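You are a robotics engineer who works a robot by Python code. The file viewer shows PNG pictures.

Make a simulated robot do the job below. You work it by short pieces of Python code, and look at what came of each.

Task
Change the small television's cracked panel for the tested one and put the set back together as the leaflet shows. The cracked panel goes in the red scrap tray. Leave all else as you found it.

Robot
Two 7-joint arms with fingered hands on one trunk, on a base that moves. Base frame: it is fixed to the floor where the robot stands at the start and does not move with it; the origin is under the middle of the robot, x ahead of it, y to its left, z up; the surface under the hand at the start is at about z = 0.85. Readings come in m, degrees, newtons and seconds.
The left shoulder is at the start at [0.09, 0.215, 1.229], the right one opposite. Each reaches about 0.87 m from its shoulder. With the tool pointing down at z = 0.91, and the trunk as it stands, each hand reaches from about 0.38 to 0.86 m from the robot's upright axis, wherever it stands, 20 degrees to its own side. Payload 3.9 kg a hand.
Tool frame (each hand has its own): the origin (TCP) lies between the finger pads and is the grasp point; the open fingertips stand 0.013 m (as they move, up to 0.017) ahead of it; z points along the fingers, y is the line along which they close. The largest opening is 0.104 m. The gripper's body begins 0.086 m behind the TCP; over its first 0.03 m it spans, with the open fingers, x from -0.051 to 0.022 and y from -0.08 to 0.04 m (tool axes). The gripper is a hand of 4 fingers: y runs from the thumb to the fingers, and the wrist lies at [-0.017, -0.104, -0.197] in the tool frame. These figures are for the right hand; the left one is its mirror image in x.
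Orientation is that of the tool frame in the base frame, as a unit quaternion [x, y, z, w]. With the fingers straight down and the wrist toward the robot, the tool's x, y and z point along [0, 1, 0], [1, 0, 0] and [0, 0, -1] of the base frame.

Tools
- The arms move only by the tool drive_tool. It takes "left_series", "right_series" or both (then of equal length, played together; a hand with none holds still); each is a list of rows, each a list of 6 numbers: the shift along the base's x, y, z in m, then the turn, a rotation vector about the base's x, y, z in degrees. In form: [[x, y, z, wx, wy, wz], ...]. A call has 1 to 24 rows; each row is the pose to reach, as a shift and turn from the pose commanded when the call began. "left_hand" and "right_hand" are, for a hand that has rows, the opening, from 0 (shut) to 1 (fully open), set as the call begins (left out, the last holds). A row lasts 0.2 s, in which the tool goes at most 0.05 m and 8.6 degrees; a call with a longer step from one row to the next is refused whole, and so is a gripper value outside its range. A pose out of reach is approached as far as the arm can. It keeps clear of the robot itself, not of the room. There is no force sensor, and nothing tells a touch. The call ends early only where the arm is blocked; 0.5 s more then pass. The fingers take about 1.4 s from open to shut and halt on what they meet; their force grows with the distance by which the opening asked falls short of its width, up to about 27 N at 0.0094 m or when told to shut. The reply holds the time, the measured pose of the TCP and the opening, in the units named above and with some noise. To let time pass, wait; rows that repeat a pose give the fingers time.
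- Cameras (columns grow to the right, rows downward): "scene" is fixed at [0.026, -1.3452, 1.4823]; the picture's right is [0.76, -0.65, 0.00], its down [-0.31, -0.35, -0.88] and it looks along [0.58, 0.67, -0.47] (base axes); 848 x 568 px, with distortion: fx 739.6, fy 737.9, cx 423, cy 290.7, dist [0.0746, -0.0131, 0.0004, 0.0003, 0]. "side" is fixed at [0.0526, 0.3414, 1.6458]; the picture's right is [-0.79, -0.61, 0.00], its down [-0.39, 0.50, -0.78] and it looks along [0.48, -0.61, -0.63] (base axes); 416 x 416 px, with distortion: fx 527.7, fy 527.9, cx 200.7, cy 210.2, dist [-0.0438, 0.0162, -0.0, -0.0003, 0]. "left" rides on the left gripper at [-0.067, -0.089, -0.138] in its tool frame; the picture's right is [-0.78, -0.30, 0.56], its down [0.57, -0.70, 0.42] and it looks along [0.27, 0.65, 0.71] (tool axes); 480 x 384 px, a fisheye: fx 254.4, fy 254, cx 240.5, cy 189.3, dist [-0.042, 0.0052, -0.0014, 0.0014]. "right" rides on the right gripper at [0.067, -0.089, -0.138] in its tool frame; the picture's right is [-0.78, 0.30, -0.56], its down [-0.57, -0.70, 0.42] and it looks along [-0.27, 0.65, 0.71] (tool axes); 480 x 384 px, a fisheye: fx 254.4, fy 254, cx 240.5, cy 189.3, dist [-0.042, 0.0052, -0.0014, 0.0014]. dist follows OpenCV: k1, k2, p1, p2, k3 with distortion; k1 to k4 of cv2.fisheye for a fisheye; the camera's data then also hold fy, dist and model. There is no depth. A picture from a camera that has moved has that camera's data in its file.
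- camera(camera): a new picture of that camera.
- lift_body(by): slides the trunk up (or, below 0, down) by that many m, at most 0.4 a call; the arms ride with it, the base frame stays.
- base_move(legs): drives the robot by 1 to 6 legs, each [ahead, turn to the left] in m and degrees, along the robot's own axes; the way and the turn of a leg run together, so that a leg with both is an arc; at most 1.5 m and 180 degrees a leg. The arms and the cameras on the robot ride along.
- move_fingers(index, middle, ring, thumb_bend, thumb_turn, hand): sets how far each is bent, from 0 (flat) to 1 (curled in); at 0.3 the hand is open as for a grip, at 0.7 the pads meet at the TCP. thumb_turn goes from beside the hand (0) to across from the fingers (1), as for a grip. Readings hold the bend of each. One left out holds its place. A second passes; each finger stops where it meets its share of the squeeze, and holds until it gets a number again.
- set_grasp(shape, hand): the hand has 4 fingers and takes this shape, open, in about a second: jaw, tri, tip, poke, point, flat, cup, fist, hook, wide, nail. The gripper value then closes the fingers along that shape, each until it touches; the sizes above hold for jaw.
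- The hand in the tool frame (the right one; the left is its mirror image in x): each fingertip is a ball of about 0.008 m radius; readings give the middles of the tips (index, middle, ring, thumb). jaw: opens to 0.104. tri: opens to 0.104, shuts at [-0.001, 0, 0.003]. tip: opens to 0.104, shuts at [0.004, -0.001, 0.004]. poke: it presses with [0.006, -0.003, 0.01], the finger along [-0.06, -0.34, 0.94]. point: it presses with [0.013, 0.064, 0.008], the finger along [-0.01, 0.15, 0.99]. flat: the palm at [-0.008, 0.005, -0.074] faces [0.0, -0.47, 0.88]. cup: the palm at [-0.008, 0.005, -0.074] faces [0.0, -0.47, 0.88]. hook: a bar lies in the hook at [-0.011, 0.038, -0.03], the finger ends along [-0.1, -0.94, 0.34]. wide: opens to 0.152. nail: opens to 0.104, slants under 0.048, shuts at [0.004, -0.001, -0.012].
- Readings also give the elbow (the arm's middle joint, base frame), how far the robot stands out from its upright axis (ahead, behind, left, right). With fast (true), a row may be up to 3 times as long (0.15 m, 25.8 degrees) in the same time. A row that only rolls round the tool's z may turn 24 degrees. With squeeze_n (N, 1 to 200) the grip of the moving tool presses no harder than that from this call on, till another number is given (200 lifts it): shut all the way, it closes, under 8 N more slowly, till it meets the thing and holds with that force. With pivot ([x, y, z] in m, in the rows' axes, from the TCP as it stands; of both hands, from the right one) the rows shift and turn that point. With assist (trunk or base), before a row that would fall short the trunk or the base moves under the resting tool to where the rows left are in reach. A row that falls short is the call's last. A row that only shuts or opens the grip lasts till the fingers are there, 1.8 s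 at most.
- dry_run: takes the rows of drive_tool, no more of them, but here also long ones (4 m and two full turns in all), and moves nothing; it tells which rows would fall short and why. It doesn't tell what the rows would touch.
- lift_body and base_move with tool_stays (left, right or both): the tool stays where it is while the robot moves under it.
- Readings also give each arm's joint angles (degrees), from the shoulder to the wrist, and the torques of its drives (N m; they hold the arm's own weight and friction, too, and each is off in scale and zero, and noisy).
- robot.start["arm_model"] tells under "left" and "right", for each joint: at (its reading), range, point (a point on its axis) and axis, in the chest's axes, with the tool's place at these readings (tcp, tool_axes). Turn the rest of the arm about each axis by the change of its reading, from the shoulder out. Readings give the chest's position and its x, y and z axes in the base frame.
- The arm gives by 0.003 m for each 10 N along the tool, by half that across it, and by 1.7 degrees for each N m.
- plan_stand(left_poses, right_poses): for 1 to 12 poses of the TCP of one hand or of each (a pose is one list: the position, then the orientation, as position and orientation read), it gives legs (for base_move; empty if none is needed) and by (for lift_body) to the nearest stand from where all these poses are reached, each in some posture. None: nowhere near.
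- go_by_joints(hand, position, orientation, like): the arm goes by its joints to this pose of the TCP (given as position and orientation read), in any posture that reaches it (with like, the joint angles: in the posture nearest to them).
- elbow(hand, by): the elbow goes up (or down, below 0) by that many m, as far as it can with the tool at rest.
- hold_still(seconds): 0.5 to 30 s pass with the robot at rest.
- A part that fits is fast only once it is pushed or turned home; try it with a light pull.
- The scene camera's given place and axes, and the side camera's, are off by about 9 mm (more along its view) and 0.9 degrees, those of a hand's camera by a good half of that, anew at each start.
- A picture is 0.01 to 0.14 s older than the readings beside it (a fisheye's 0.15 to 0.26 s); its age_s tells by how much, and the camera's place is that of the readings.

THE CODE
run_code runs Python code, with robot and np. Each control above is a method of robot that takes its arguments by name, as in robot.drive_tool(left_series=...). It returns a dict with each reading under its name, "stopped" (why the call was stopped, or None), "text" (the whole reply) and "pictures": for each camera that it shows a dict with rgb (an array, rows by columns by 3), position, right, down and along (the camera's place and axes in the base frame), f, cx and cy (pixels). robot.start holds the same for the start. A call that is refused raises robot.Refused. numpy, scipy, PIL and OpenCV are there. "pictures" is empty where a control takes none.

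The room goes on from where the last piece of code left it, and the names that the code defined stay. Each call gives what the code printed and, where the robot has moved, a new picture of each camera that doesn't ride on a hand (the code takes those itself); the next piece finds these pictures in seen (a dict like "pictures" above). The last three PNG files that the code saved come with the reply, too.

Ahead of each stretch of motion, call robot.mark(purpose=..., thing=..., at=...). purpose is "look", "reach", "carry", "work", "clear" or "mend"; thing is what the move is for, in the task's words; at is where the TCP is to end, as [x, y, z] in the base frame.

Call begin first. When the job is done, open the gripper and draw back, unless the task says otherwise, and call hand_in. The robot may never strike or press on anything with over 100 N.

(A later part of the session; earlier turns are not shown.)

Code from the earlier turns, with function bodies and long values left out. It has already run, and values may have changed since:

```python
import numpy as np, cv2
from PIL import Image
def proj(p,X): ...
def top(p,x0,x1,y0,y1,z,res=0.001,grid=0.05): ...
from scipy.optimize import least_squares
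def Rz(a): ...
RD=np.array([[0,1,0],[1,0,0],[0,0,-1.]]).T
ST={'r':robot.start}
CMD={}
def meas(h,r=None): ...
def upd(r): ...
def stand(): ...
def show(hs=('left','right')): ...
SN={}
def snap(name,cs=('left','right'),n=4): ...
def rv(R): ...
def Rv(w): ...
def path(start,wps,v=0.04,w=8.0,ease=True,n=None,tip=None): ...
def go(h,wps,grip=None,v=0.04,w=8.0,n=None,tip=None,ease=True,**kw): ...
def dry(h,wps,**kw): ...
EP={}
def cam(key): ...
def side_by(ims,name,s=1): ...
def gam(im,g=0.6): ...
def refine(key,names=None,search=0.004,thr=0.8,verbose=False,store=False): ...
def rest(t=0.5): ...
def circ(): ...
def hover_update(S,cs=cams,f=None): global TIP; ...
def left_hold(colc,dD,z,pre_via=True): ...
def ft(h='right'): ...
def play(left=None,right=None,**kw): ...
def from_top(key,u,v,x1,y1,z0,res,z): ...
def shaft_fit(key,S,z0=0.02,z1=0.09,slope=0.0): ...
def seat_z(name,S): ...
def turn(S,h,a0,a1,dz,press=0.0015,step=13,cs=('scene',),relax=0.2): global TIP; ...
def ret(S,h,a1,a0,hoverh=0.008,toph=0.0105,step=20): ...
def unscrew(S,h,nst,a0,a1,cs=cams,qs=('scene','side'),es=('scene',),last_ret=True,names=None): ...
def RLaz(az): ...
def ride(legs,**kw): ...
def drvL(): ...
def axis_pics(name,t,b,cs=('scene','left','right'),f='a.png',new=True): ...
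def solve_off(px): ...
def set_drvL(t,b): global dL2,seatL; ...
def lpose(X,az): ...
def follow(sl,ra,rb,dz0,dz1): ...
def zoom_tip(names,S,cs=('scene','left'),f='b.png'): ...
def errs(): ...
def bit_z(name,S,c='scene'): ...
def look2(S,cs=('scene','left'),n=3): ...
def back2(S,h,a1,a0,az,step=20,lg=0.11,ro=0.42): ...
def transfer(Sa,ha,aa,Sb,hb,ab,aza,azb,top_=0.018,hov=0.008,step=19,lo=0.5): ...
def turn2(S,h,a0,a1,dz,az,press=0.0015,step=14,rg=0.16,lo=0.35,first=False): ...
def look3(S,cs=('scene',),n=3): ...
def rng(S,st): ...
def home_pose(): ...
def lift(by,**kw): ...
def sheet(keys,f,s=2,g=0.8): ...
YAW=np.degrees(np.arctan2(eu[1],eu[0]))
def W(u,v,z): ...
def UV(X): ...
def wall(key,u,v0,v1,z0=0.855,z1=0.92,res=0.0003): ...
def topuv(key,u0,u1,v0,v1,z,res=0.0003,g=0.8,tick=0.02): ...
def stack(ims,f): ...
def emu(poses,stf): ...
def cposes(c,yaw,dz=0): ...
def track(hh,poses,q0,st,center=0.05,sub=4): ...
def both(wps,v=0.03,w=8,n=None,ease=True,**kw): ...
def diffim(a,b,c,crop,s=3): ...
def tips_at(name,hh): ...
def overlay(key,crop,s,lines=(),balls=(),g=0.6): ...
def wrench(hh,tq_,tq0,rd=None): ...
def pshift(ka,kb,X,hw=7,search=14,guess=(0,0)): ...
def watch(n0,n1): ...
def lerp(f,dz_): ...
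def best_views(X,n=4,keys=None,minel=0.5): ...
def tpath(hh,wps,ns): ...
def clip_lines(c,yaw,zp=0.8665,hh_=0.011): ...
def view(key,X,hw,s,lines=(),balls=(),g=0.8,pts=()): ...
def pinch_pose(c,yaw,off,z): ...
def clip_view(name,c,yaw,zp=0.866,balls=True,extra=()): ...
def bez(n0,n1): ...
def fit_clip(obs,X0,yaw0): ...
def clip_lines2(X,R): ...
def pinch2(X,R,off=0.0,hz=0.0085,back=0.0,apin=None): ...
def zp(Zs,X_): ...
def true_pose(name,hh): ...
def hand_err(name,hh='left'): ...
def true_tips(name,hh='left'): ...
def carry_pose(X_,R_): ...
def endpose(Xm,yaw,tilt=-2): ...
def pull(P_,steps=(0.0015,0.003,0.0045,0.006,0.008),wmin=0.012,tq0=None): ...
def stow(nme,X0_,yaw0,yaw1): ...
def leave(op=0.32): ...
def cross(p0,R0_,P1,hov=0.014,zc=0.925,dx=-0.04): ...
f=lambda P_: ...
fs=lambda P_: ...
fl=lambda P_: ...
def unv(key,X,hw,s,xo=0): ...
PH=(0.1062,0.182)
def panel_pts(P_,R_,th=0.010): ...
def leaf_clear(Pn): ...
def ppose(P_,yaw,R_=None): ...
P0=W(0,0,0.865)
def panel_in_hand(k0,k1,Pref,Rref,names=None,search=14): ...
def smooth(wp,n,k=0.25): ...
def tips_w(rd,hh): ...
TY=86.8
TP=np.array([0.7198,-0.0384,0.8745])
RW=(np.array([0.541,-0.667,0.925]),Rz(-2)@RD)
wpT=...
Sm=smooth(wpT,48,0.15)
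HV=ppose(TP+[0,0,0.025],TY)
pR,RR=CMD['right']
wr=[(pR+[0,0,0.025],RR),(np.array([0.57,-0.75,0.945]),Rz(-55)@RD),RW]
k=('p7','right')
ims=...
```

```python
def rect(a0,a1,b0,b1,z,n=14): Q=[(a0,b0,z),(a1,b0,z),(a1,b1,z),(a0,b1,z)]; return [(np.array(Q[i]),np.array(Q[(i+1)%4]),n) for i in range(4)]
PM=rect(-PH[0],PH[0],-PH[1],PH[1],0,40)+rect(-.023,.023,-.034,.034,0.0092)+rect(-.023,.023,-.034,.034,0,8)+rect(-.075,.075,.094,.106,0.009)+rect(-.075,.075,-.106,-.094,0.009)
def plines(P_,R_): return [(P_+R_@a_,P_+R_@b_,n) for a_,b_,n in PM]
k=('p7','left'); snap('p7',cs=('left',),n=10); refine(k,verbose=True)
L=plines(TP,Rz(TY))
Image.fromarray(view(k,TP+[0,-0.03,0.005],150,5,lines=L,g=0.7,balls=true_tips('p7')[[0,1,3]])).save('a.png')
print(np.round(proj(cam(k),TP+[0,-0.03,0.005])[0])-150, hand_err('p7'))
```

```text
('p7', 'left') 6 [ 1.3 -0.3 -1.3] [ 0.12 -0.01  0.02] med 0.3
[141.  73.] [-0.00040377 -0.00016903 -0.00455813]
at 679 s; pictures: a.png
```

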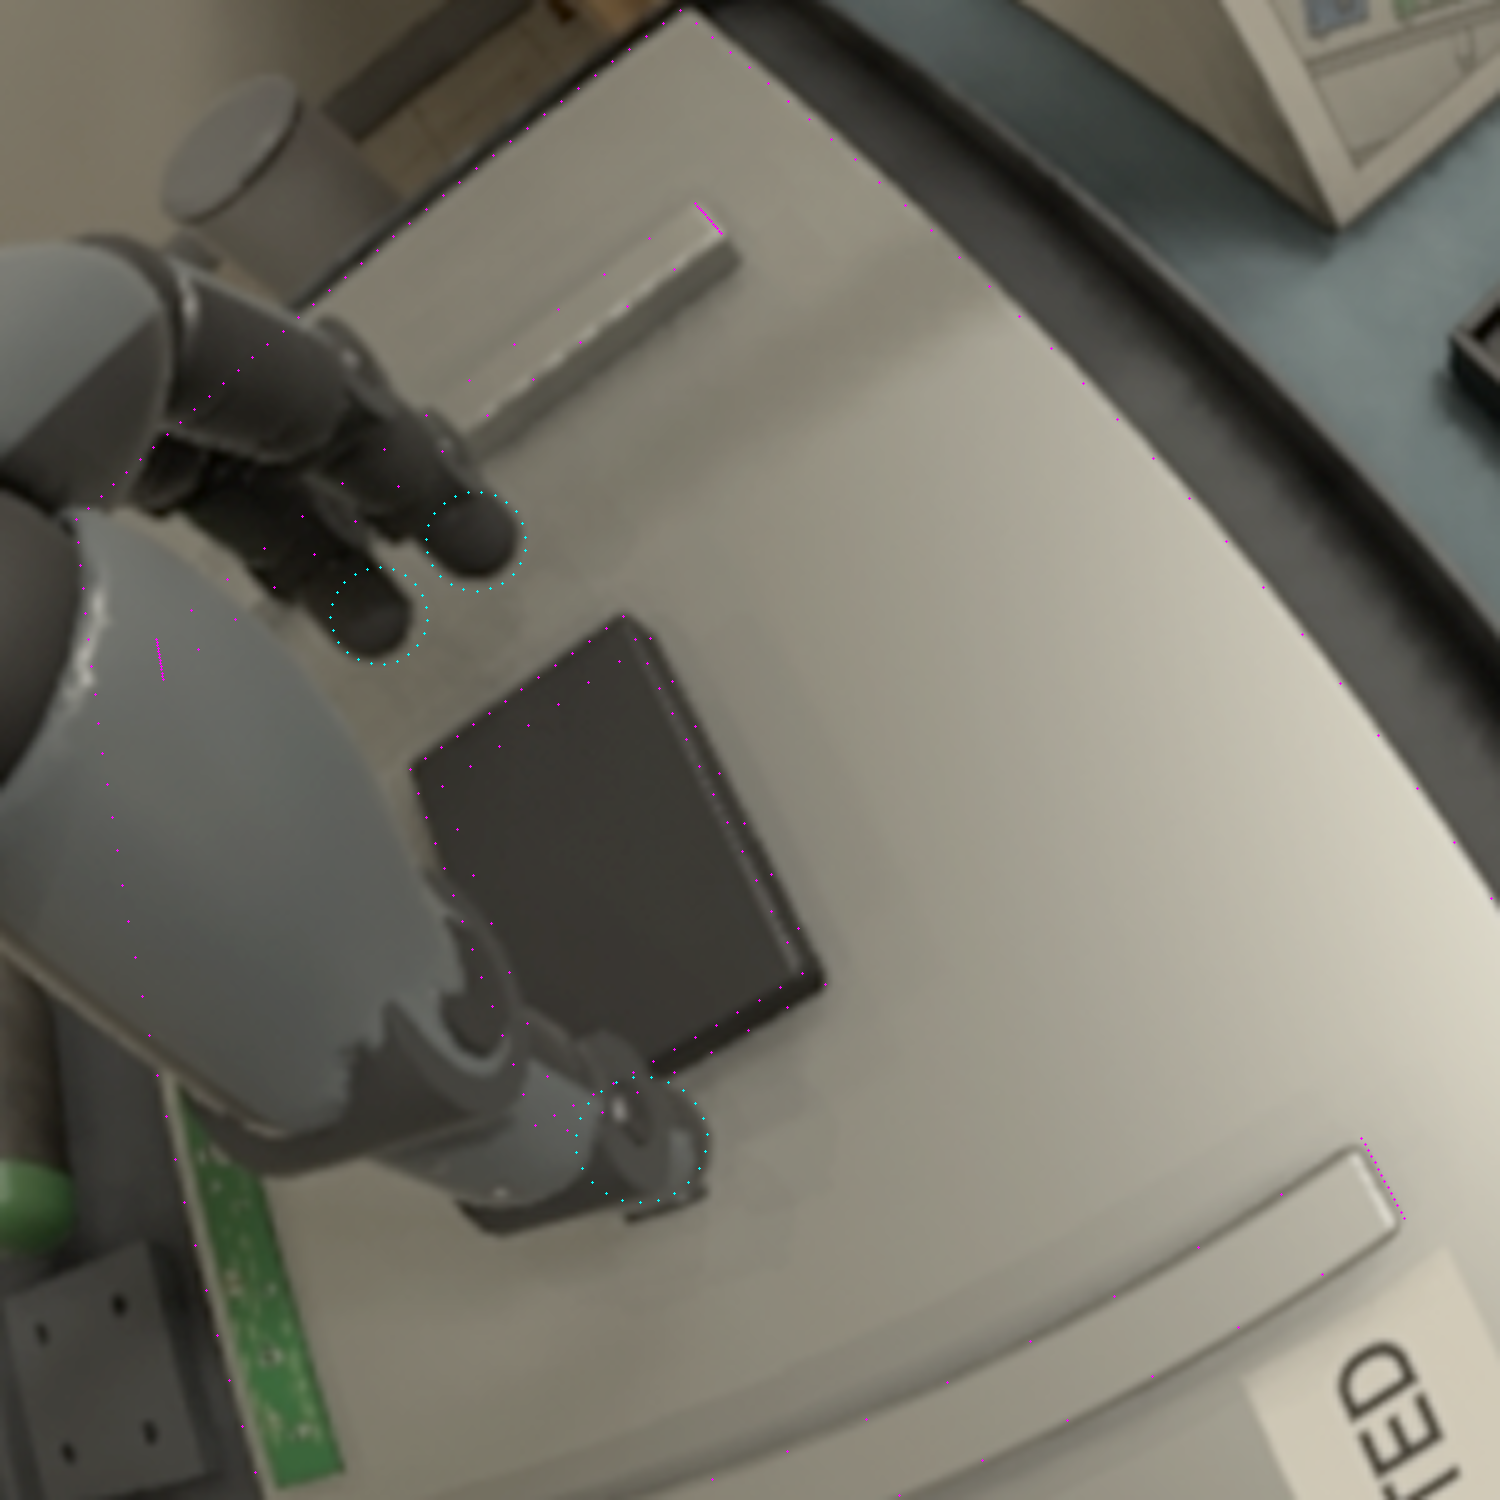

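```python
G1=ppose(TP+[0.0008,0.0003,0.0058],TY); G1=(G1[0],Rv([-0.1,0.4,0.3])@G1[1])
r=play(left=path(CMD['left'],[(G1[0]+[0,0,0.004],G1[1]),G1],n=4,ease=False),lh=0.70,quiet=True); errs(); ft('left')
TQ0=np.array(ST['r']['left_joint torques'])
r=play(left=[G1],lh=0.0,squeeze_n=3,quiet=True); errs(); ft('left')
for z in(-0.002,-0.004,-0.0055):
    r=play(left=[(G1[0]+[0,0,z],G1[1])],quiet=True); errs(); print('   ',wrench('left',ST['r']['left_joint torques'],TQ0),np.round(np.array(ST['r']['left_joint torques'])-TQ0,2)); ft('left')
snap('p8',cs=('left','side','scene'))
k=('p8','left'); refine(k,verbose=True); T_=true_tips('p8'); print(np.round((T_-TP)@Rz(TY)*1e3,1))
side_by([view(k,TP+[0,0,0.009],70,6,balls=T_[[0,1,3]],g=0.55),view(('p8','side'),TP+[0,0,0.012],32,13,balls=T_[[0,1,3]],g=0.55)],'a.png')
```

```text
left err [-0.7  0.2 -2.3] rot [-0.1 -0.4 -0.1] w 0.0709  right err [-2.1  0.7 -1.5] rot [-0.1 -0.2 -0.3] w 0.0517  
[[-10.5, 44.4, 3.5], [11.0, 44.6, 3.6], [29.8, -6.8, -53.6], [-0.2, -45.1, 2.0]] [0.42, 0.42, 0.95, 0.44, 0.99] 0.0709
left err [-0.8 -0.1 -2.1] rot [-0.1 -0.4 -0.1] w 0.0659  right err [-2.1  0.7 -1.5] rot [-0.1 -0.2 -0.3] w 0.0517  
[[-11.3, 41.0, 4.5], [11.1, 41.5, 3.8], [30.0, -7.2, -58.3], [-0.1, -40.6, 2.8]] [0.44, 0.44, 0.98, 0.46, 0.99] 0.0659
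left err [-0.7 -0.2 -0.6] rot [-0.1 -0.6 -0.2] w 0.0653  right err [-2.3  0.6 -1.4] rot [-0.1 -0.2 -0.3] w 0.0517  
    [ 1.7  0.3 -3.4] [-0.78 -0.4  -0.41 -1.27  0.12 -0.13 -0.06]
[[-11.6, 40.9, 3.9], [11.1, 41.5, 3.8], [30.0, -7.1, -58.7], [-0.1, -40.6, 2.8]] [0.44, 0.44, 0.98, 0.46, 1.0] 0.0653
left err [ 0.6 -0.6  0.7] rot [-0.1 -0.6 -0.2] w 0.0652  right err [-2.8  0.9  0.8] rot [-0.1 -0.2 -0.3] w 0.0517  
    [ 1.8  0.7 -3.9] [-1.1  -0.4  -0.37 -1.54  0.08 -0.14 -0.07]
[[-11.6, 40.9, 3.9], [11.1, 41.5, 3.8], [30.0, -7.1, -58.7], [-0.3, -41.7, 3.3]] [0.44, 0.44, 0.98, 0.46, 1.0] 0.0652
left err [ 0.2 -0.1  0.7] rot [ 0.1 -0.6 -0.2] w 0.0652  right err [-2.6  1.1  0.8] rot [-0.1 -0.2 -0.3] w 0.0517  
    [ 0.2  0.1 -2.9] [-1.27 -0.66 -0.66 -1.05  0.14  0.02  0.  ]
[[-11.6, 40.9, 3.9], [11.1, 41.5, 3.8], [30.0, -7.1, -58.7], [-0.3, -41.7, 3.3]] [0.44, 0.44, 0.98, 0.46, 1.0] 0.0652
('p8', 'left') 6 [0.8 0.4 0.1] [ 0.07 -0.04  0.1 ] med 0.29
[[-11.5 -42.7   9.4]
 [ 11.2 -43.2   9.5]
 [ 29.9   5.7  71.9]
 [ -0.5  40.    9.7]]
at 683 s; pictures: scene, side, a.png
```

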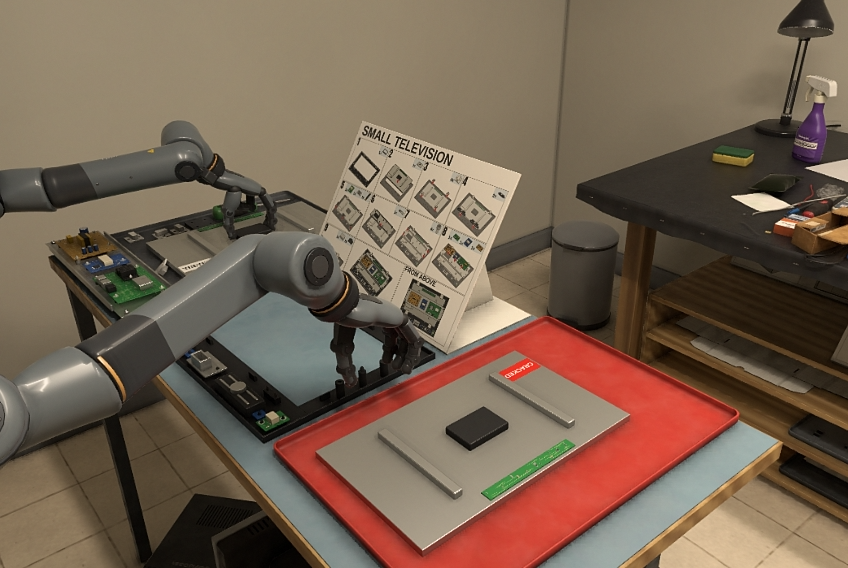

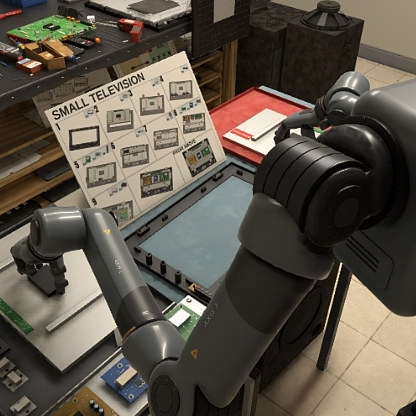

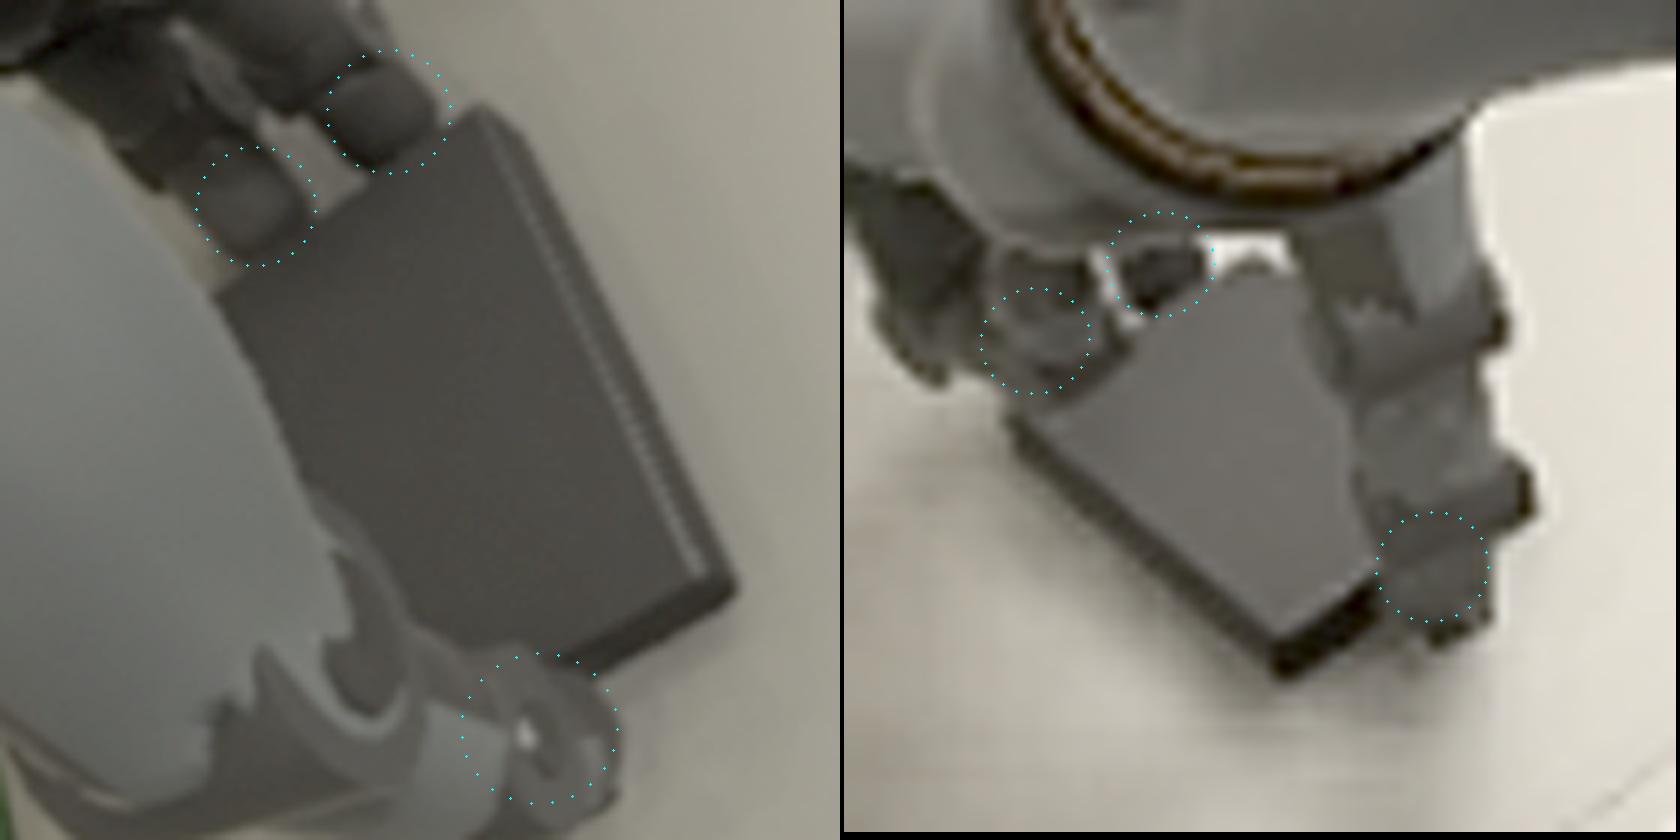

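```python
for z in(-0.0075,-0.009,-0.0105):
    r=play(left=[(G1[0]+[0,0,z],G1[1])],quiet=True); errs(); F=wrench('left',ST['r']['left_joint torques'],TQ0); print('   ',F,np.round(np.array(ST['r']['left_joint torques'])-TQ0,2)); ft('left')
    if F[2]<-11: break
snap('p9',cs=('left','side','scene'))
k=('p9','left'); refine(k,verbose=True); T_=true_tips('p9'); print(np.round((T_-TP)@Rz(TY)*1e3,1))
side_by([view(k,TP+[0,0,0.009],70,6,balls=T_[[0,1,3]],g=0.55),view(('p9','side'),TP+[0,0,0.012],32,13,balls=T_[[0,1,3]],g=0.55)],'a.png')
print([pshift(('p7','side'),('p9','side'),X,hw=5,search=4) for X in(TP+Rz(TY)@[-0.023,0.034,0.005],TP+Rz(TY)@[0.106,0.182,0])])
```

```text
left err [-1.1  1.   0.5] rot [ 0.1 -0.6 -0.2] w 0.0652  right err [-2.6  1.1  0.8] rot [-0.1 -0.2 -0.3] w 0.0517  
    [-1.4  0.7 -1.9] [-1.74 -0.66 -0.3  -0.98  0.16 -0.16  0.02]
[[-11.6, 40.9, 3.9], [11.2, 40.6, 4.3], [30.0, -7.1, -58.7], [-0.3, -41.7, 3.3]] [0.44, 0.44, 0.98, 0.46, 1.0] 0.0652
left err [-1.   0.9  1.8] rot [ 0.  -0.6 -0.2] w 0.0652  right err [-2.6  1.1  0.9] rot [-0.1 -0.2 -0.3] w 0.0517  
    [ 1.  -0.  -5.5] [-1.87 -1.05 -1.22 -1.96  0.35 -0.2   0.05]
[[-11.6, 40.9, 3.9], [11.2, 40.6, 4.3], [30.0, -7.1, -58.7], [-0.3, -41.7, 3.3]] [0.44, 0.44, 0.98, 0.46, 1.0] 0.0652
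left err [-1.2  1.1  3. ] rot [ 0.1 -0.6 -0.2] w 0.0674  right err [-3.1  0.8  1. ] rot [-0.1 -0.2 -0.3] w 0.0517  
    [-0.2  1.  -7.6] [-3.52 -1.08 -1.74 -3.25  0.76 -0.88 -0.08]
[[-11.3, 42.3, 4.5], [11.2, 43.1, 4.1], [30.0, -7.1, -58.7], [-0.3, -41.7, 3.3]] [0.44, 0.44, 0.98, 0.44, 0.99] 0.0674
('p9', 'left') 6 [ 1.2 -0.7 -1.1] [-0.07 -0.04  0.21] med 0.34
[[-11.2 -43.    4.8]
 [ 11.3 -43.6   5.2]
 [ 29.9   6.9  67.8]
 [ -0.7  41.1   5.7]]
[(array([-0.25, -0.06]), 0.9), (array([0.01, 0.07]), 1.0)]
at 684 s; pictures: scene, side, a.png
```

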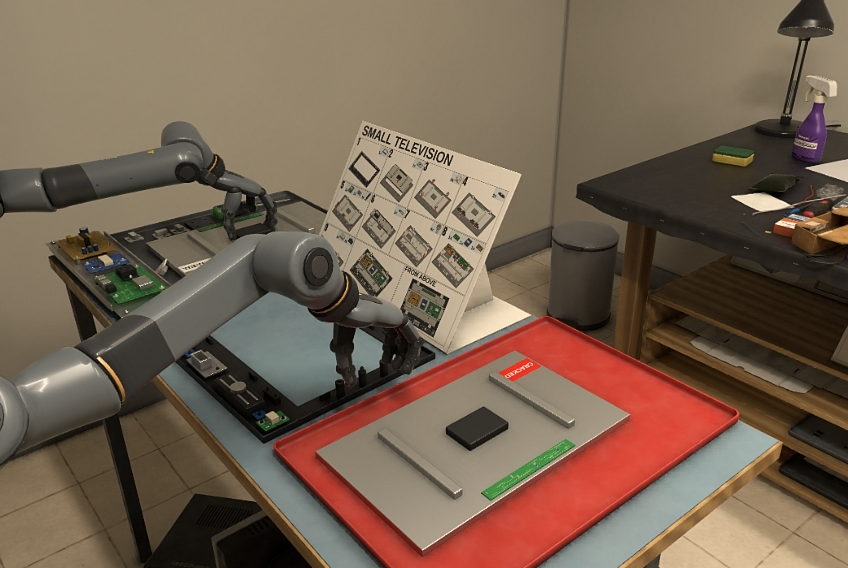

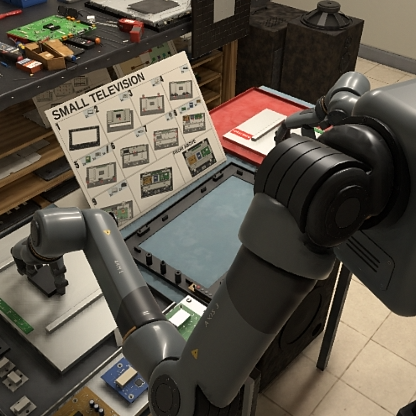

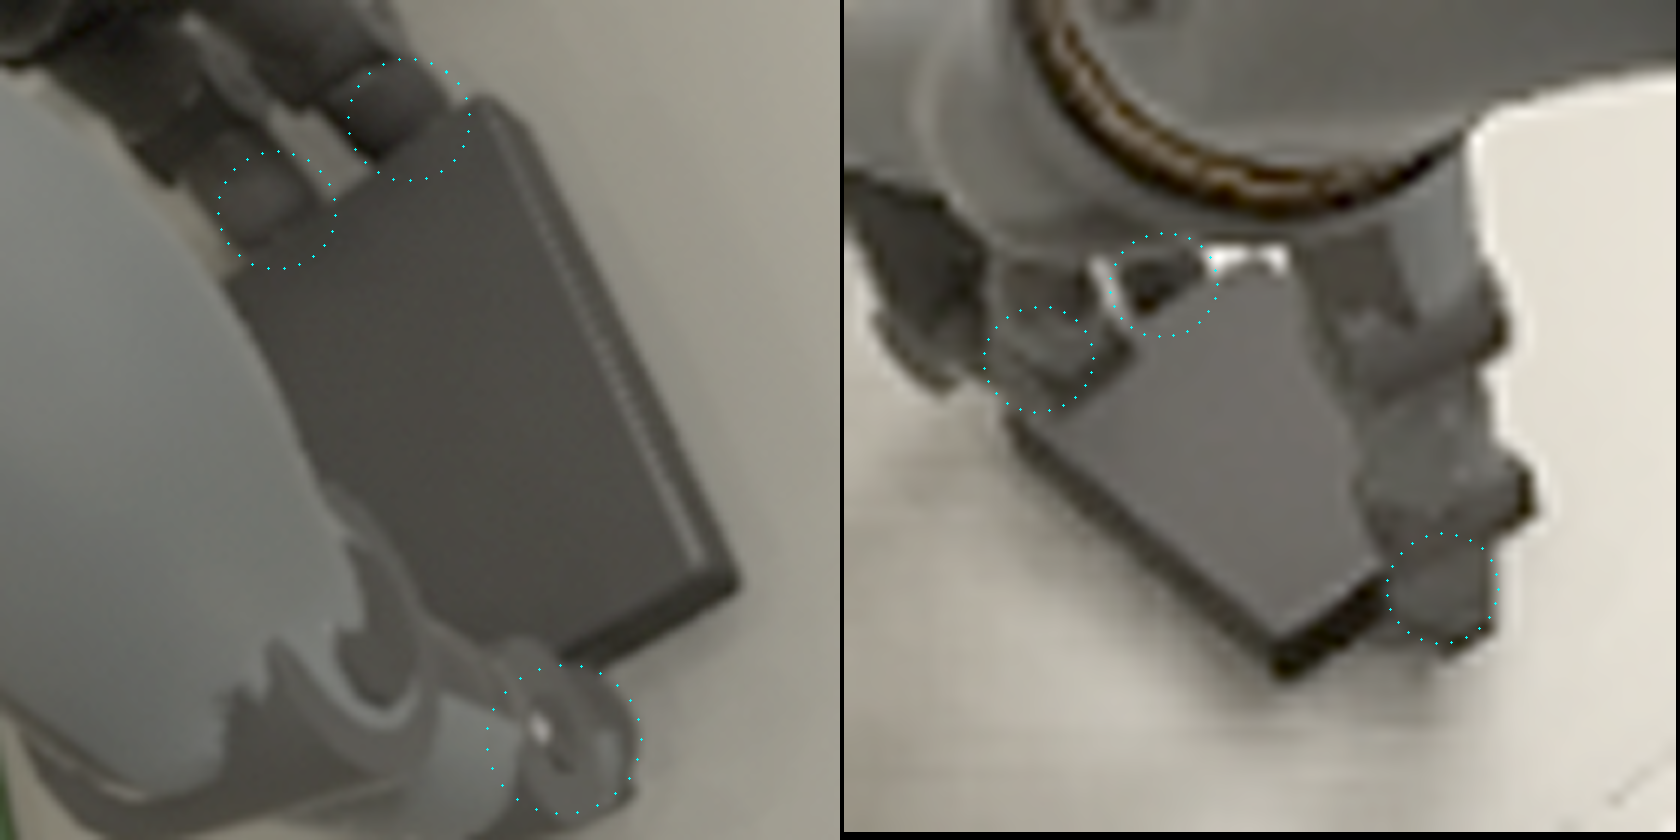

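```python
G2=CMD['left']
r=play(left=[G2],lh=0.0,squeeze_n=200,quiet=True); rest(); errs(); ft('left'); print(wrench('left',ST['r']['left_joint torques'],TQ0))
snap('p10',cs=('left','side','scene'))
robot.mark(purpose='carry',thing='tested panel, into the TV',at=[float(v) for v in ppose(P0,YAW)[0]])
r=play(left=[(G2[0]+[0,0,z],G2[1]) for z in(0.003,0.007,0.011,0.014,0.016)],quiet=True); rest(1.0); errs(); ft('left'); print(wrench('left',ST['r']['left_joint torques'],TQ0))
snap('p11',cs=('left','side','scene'))
refine(('p10','left'),verbose=True)
PF={'bNL':(-0.023,0.034,0.005),'bNR':(-0.023,-0.034,0.009),'rRN':(-0.075,-0.10,0.009),'rLN':(-0.075,0.10,0.009),'gs':(0.090,0.074,0.001),'lab':(-0.066,0.122,0),'lab2':(-0.060,0.112,0)}
panel_in_hand(('p10','left'),('p11','left'),TP,Rz(TY))
k=('p11','left'); T_=true_tips('p11')
side_by([view(('p10','left'),TP+[0,0,0.009],70,6,g=0.55),view(k,TP+[0,0,0.017],70,6,g=0.55)],'a.png')
```

```text
left err [-1.1  0.6  4.2] rot [ 0.  -0.5 -0.2] w 0.0598  right err [-3.2  0.8  1. ] rot [-0.1 -0.2 -0.3] w 0.0517  
[[-9.9, 40.0, 4.6], [11.1, 41.5, 3.1], [30.2, -5.5, -62.3], [0.1, -39.5, 2.0]] [0.45, 0.45, 1.0, 0.49, 1.0] 0.0598
[ 1.4  0.6 -7.2]
left err [-0.4  1.2 -5.2] rot [-0.1 -0.1 -0.1] w 0.0594  right err [-1.4  1.6 -0.2] rot [-0.2 -0.2 -0.3] w 0.0517  
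[[-9.9, 40.0, 4.6], [10.2, 40.5, 4.0], [30.2, -5.5, -62.3], [0.1, -39.5, 2.0]] [0.45, 0.45, 1.0, 0.49, 1.0] 0.0594
[-2.5  0.5  7.9]
('p10', 'left') 6 [ 1.  -1.5  0.8] [-0.09 -0.1   0.15] med 0.35
7 shift mm [ 0.  -0.  -0.7] rot [-0.09  0.04  0.01] rms 0.08
at 687 s; pictures: scene, side, a.png
```

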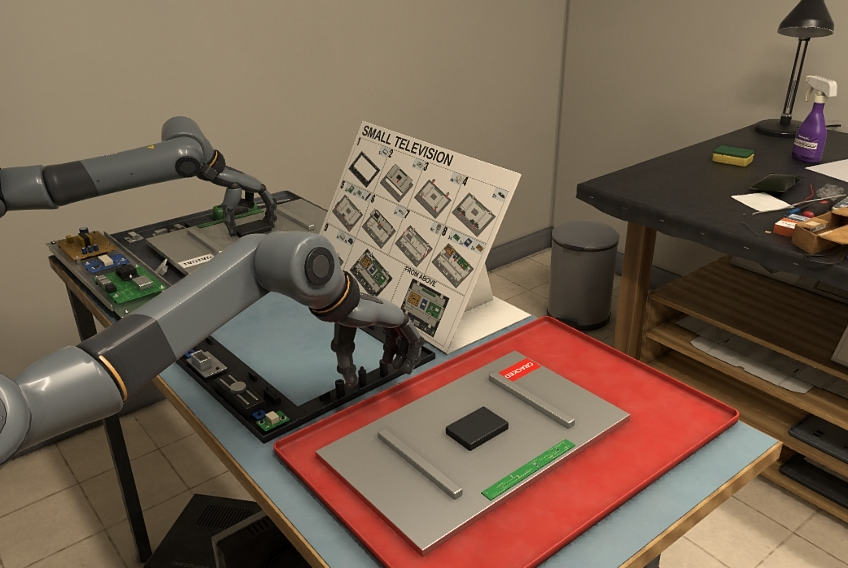

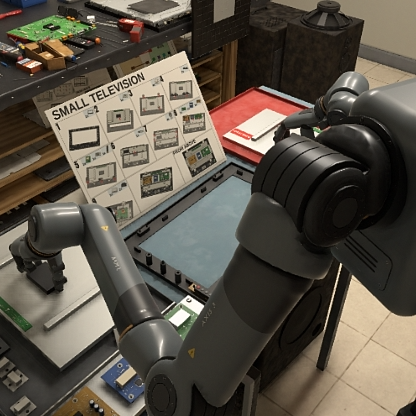

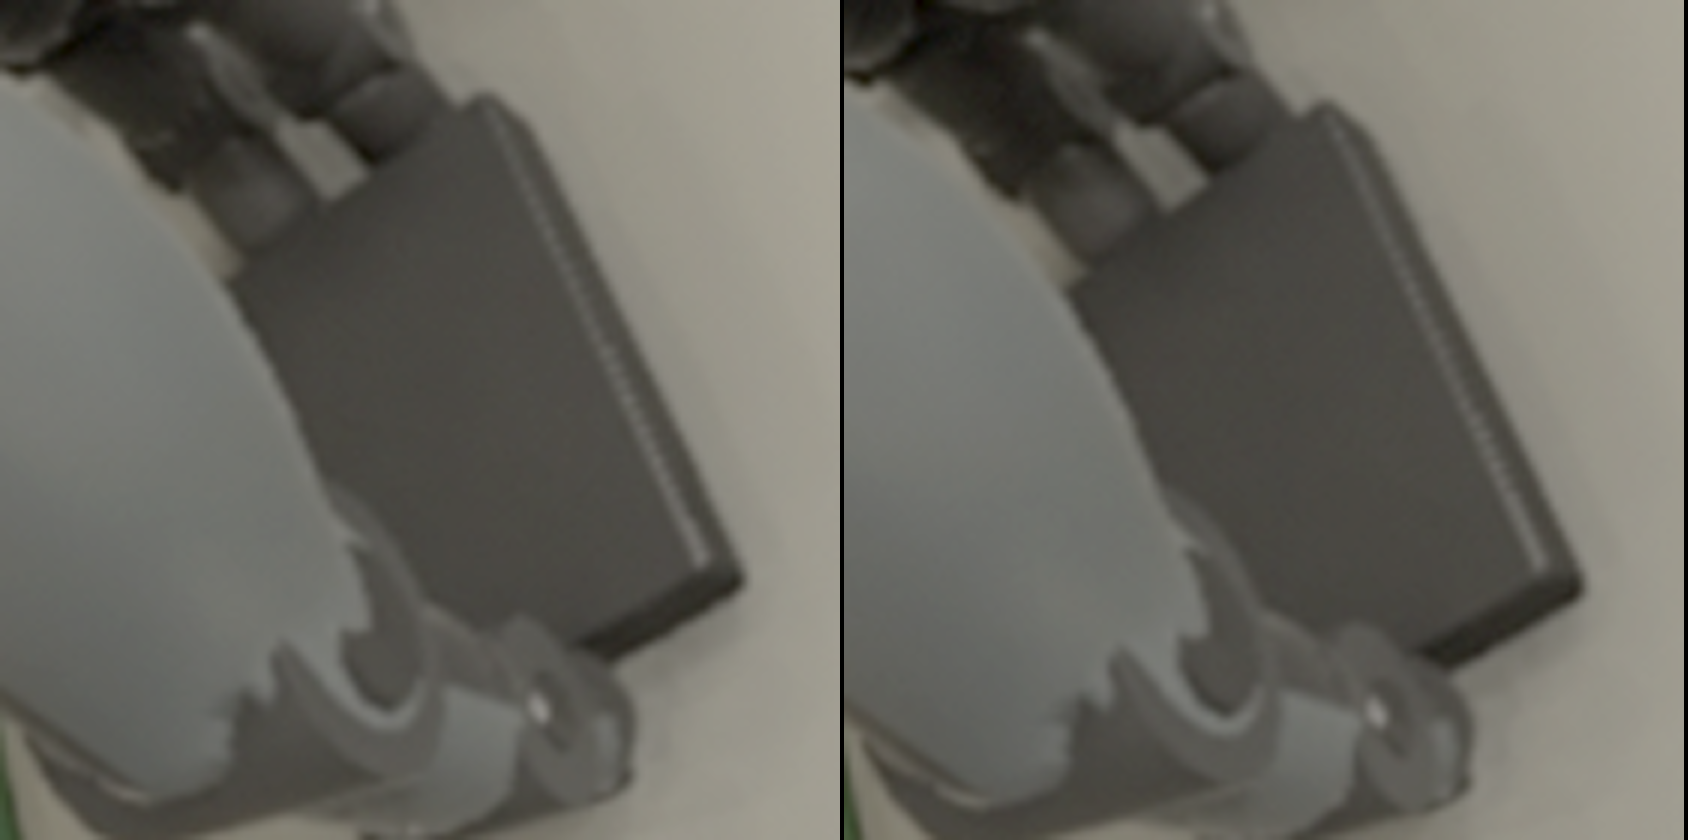

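```python
p10,R10=true_pose('p10','left'); pm10,Rm10=meas('left',SN['p10','left']['rd']); pm,Rm=meas('left')
Pnow=pm+Rm@(Rm10.T@(TP-[0,0,0.0007]-pm10)); Rnow=Rm@Rm10.T@Rz(TY); print(Pnow,rv(Rnow@Rz(TY).T))
pc,Rc_=CMD['left']; PGp=Rc_.T@(Pnow-pc); PGR=Rc_.T@Rnow
ZT=0.907
wpT=[((Pnow[0],Pnow[1],ZT-0.008),TY),((0.712,-0.022,ZT),TY-8),((0.700,0.008,ZT),TY-24),((0.693,0.022,ZT),TY-40),((0.672,0.018,ZT),TY-58),((0.635,-0.002,ZT),TY-75),((0.605,-0.05,ZT),TY-85.5),((0.598,-0.13,ZT),YAW),((0.594,-0.24,ZT),YAW),((0.582,-0.35,ZT),YAW),(P0+[0,0,0.040],YAW)]
Sm=smooth(wpT,48,0.15)
print('leaflet',np.round([leaf_clear(panel_pts(p_,Rz(y_))) for p_,y_ in Sm],3))
print('xmin over chassis',np.round([min([q[0] for q in panel_pts(p_,Rz(y_)) if q[1]>-0.16]+[9]) for p_,y_ in Sm],3))
print(np.round([y_ for p_,y_ in Sm]))
r=dry('left',[ppose(*w) for w in wpT])
# heights of the tall parts on the chassis
pl1,pl2=cam(('p1','left')),cam(('k32','left')); refine(('p1','left'))
Image.fromarray(np.concatenate([top(cam(k),0.39,0.52,-0.2,0.23,0.895,res=0.0005) for k in(('p1','left'),('k32','left'),('k31','side'))],0)).save('a.png')
```

```text
[ 0.72041312 -0.03781447  0.88039735] [-0.07026588  0.40738164  0.07851897]
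leaflet [0.064 0.063 0.061 0.058 0.055 0.052 0.05  0.047 0.043 0.04  0.036 0.032
 0.035 0.045 0.054 0.06  0.062 0.062 0.057 0.049 0.038 0.025 0.031 0.039
 0.043 0.046 0.048 0.049 0.05  0.049 0.049 0.049 0.049 0.048 0.048 0.049
 0.049 0.05  0.051 0.053 0.054 0.056 0.057 0.059 0.06  0.061 0.062 0.062]
xmin over chassis [0.532 0.53  0.526 0.52  0.513 0.506 0.499 0.493 0.489 0.487 0.487 0.487
 0.488 0.489 0.49  0.491 0.492 0.493 0.493 0.494 0.494 0.494 0.494 0.495
 0.496 0.494 0.492 0.492 0.491 0.491 0.491 0.491 0.491 0.491 0.49  0.49
 0.488 0.487 0.485 0.484 9.    9.    9.    9.    9.    9.    9.    9.   ]
[87. 86. 84. 82. 79. 75. 71. 67. 62. 57. 52. 48. 43. 38. 33. 29. 24. 20.
 16. 12.  9.  6.  3.  1.  0. -1. -1. -2. -2. -2. -2. -2. -2. -2. -2. -2.
 -2. -2. -2. -2. -2. -2. -2. -2. -2. -2. -2. -2.]
every row is in reach
left fingertips at the last pose, as now bent (base frame): [[0.557, -0.451, 0.918], [0.578, -0.452, 0.918], [0.598, -0.406, 0.984], [0.569, -0.371, 0.918]]
at 687 s; pictures: scene, side, a.png
```

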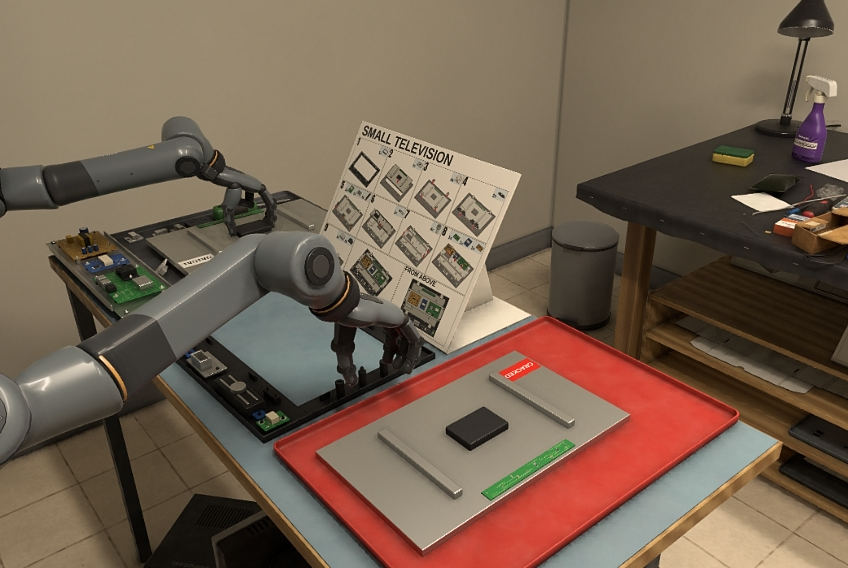

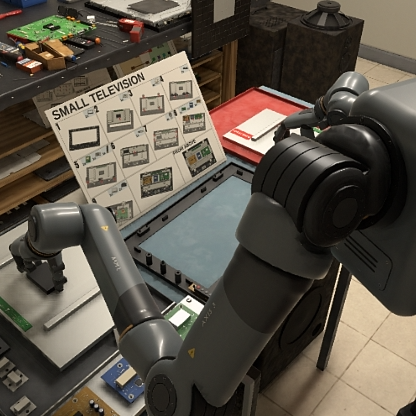

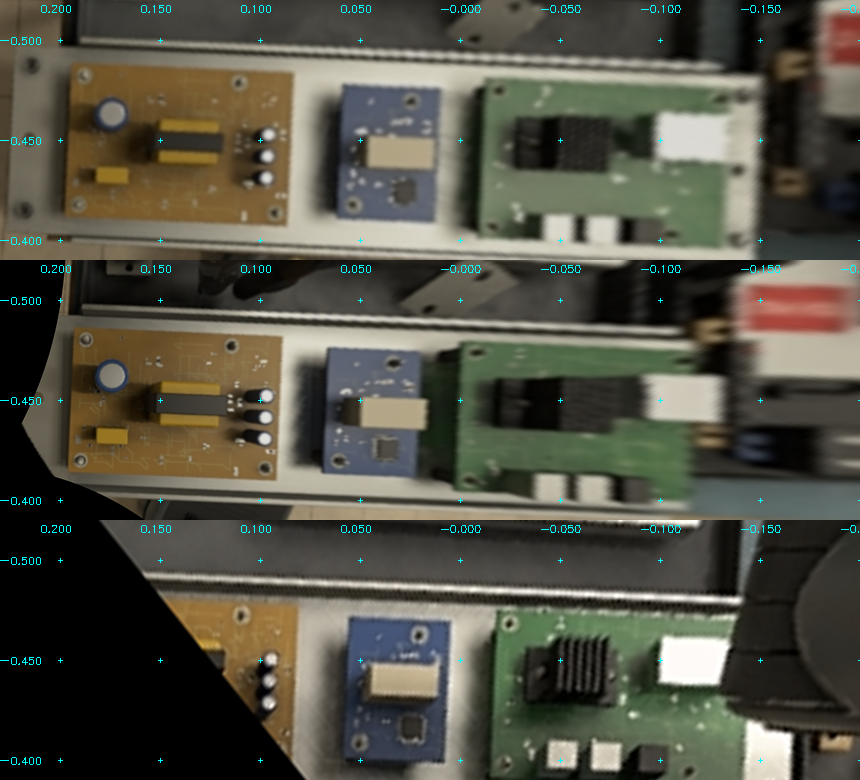

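```python
w1=[(Pnow,TY),((Pnow[0],Pnow[1]+0.0005,Pnow[2]+0.012),TY),((Pnow[0]-0.001,Pnow[1]+0.002,ZT-0.003),TY-0.5)]
r=play(left=[ppose(*w) for w in smooth(w1,5,0.4)],quiet=True)
w2=[w1[-1]]+wpT[1:7]+[((0.600,-0.085,ZT),YAW)]
S2=smooth(w2,24,0.2); print(np.round(np.abs(np.diff([y_ for p_,y_ in S2])).max(),1),round(min(leaf_clear(panel_pts(p_,Rz(y_))) for p_,y_ in S2),3))
snap('p12',cs=('left',),n=2); x=panel_in_hand(('p10','left'),('p12','left'),TP,Rz(TY))
if x[2]>-1.3:
    r=play(left=[ppose(*w) for w in S2],quiet=True); errs(); ft('left')
    snap('p13',cs=('left','side','scene'),n=2); x=panel_in_hand(('p10','left'),('p13','left'),TP,Rz(TY))
    side_by([gam(cam(('p13','left'))['rgb'],0.7)],'a.png',2)
```

```text
5.6 0.027
7 shift mm [ 0.1 -0.  -0.7] rot [-0.03  0.17 -0.  ] rms 0.1
left err [ 0.1 -0.7 -0.5] rot [-0.1 -0.3  0. ] w 0.0594  right err [-1.3  1.5 -0.3] rot [-0.2 -0.2 -0.3] w 0.0517  
[[-9.9, 40.0, 4.6], [10.2, 40.5, 4.0], [30.2, -5.5, -62.3], [0.1, -39.5, 2.0]] [0.45, 0.45, 1.0, 0.49, 1.0] 0.0594
6 shift mm [ 0.2  1.  -0.4] rot [-1.56 -0.96  0.1 ] rms 4.89
at 694 s; pictures: scene, side, a.png
```

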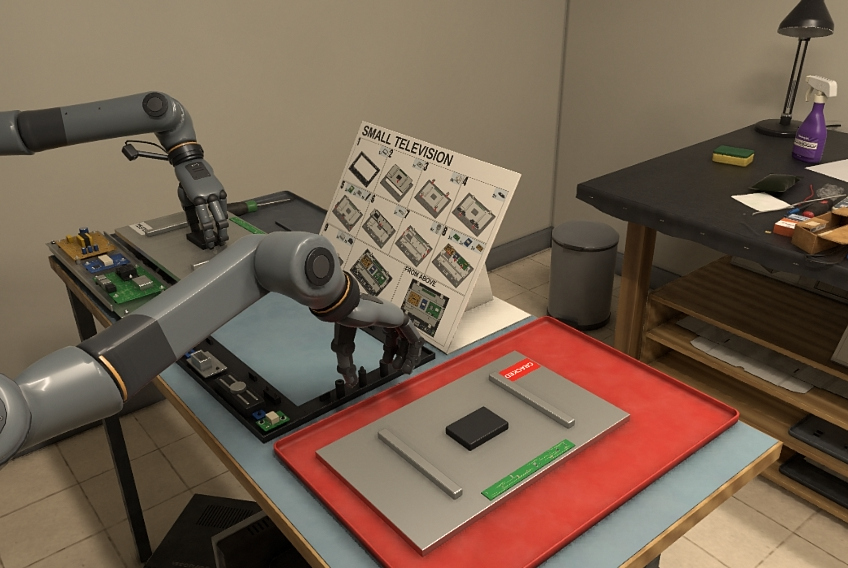

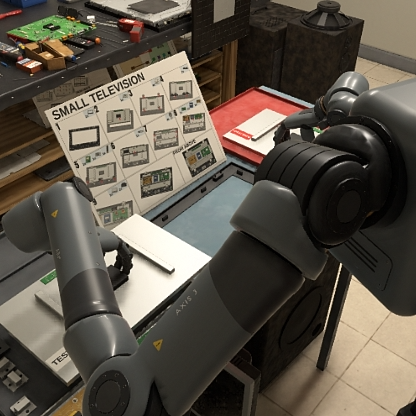

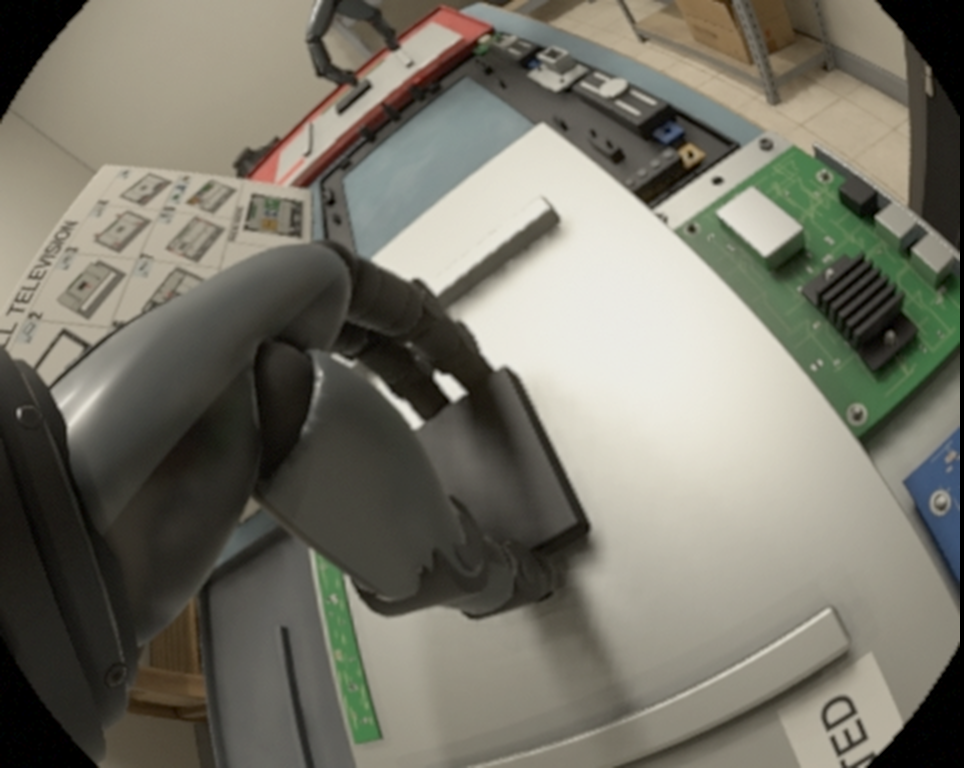

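```python
from scipy.ndimage import map_coordinates, gaussian_filter
def edge_obs(p,segs,P_,R_,srch=3.0,thr=4):
    g=gaussian_filter(p['rgb'].astype(float).mean(2),0.6); out=[]
    for a_,b_,n,pol in segs:
        a_=np.array(a_,float); b_=np.array(b_,float)
        for t in np.linspace(0,1,n):
            X=a_+t*(b_-a_); d=(b_-a_)/np.linalg.norm(b_-a_)
            u=proj(p,np.array([P_+R_@X,P_+R_@(X+d*0.001)])); tg=u[1]-u[0]; tg/=np.linalg.norm(tg); nr=np.array([-tg[1],tg[0]])
            if not(5<u[0][0]<g.shape[1]-5 and 5<u[0][1]<g.shape[0]-5): continue
            s=np.arange(-srch,srch+0.01,0.1); pr=np.mean([map_coordinates(g,(u[0]+np.outer(s,nr)+k*tg)[:,::-1].T,order=3,prefilter=False) for k in(-1,0,1)],0)
            gr=np.gradient(pr,0.1); gr=np.abs(gr) if pol==0 else gr*pol; i=int(np.argmax(gr))
            if gr[i]>thr and 0<i<len(s)-1: out.append((X,u[0]+s[i]*nr,nr))
    return out
def edge_fit(ps,segs_,P_,R_,its=3,prior=(5,5,5,2,2,2),srch=4):
    x=np.zeros(6); f_=lambda x:(P_+R_@x[:3]*1e-3,R_@Rv(x[3:]))
    for it in range(its):
        ob=[edge_obs(p,sg,*f_(x),srch=srch if it==0 else 2) for p,sg in zip(ps,segs_)]
        def res(x):
            Pq,Rq=f_(x); o=[]
            for p,O in zip(ps,ob):
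                if O: o+=list(((proj(p,np.array([Pq+Rq@X for X,_,_ in O]))-np.array([u for _,u,_ in O]))*np.array([n for _,_,n in O])).sum(1)/0.25)
            return np.r_[o,x/np.array(prior)]
        s=least_squares(res,x,loss='cauchy'); x=s.x
    print([len(O) for O in ob],'shift',np.round(x[:3],1),'rot',np.round(x[3:],2),'med',round(float(np.median(np.abs(s.fun[:-6]))*0.25),2)); return (*f_(x),x)
SEGL=[((-PH[0],-0.175,0),(-PH[0],0.05,0),30,0),((-0.10,-PH[1],0),(0.02,-PH[1],0),14,0),((PH[0],0.02,0),(PH[0],0.085,0),8,0),
      ((-0.023,-0.03,0),(-0.023,0.03,0),8,0),((-0.02,0.034,0),(-0.008,0.034,0),3,0),((-0.02,-0.034,0.0092),(0.018,-0.034,0.0092),8,0),((-0.07,0.106,0.009),(0.03,0.106,0.009),12,0),((-0.07,0.094,0.009),(0.03,0.094,0.009),12,0)]
def hand_view(name):
    p=dict(cam(('p10','left'))); p['rgb']=SN[name,'left']['rgb']; return p
for n_ in('p10','p11','p12','p13'): Pq,Rq,x=edge_fit([hand_view(n_)],[SEGL],TP,Rz(TY),srch=6)
SN['tmp','left']=dict(SN['p10','left']); SN['tmp','left']['rgb']=SN['p13','left']['rgb']; EP['tmp','left']=EP['p10','left']
Image.fromarray(view(('tmp','left'),TP+[0,-0.03,0.005],150,5,lines=plines(Pq,Rq),g=0.7)).save('a.png')
```

```text
[82] shift [-1.5  0.3  0.5] rot [-0.16 -0.12 -0.31] med 0.08
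[82] shift [-1.5  0.2 -0.1] rot [-0.21  0.01 -0.35] med 0.1
[83] shift [-1.5  0.2 -0.1] rot [-0.22  0.07 -0.37] med 0.1
[77] shift [-1.1 -0.2 -0.7] rot [-0.15  0.06 -0.31] med 0.09
at 694 s; pictures: a.png
```

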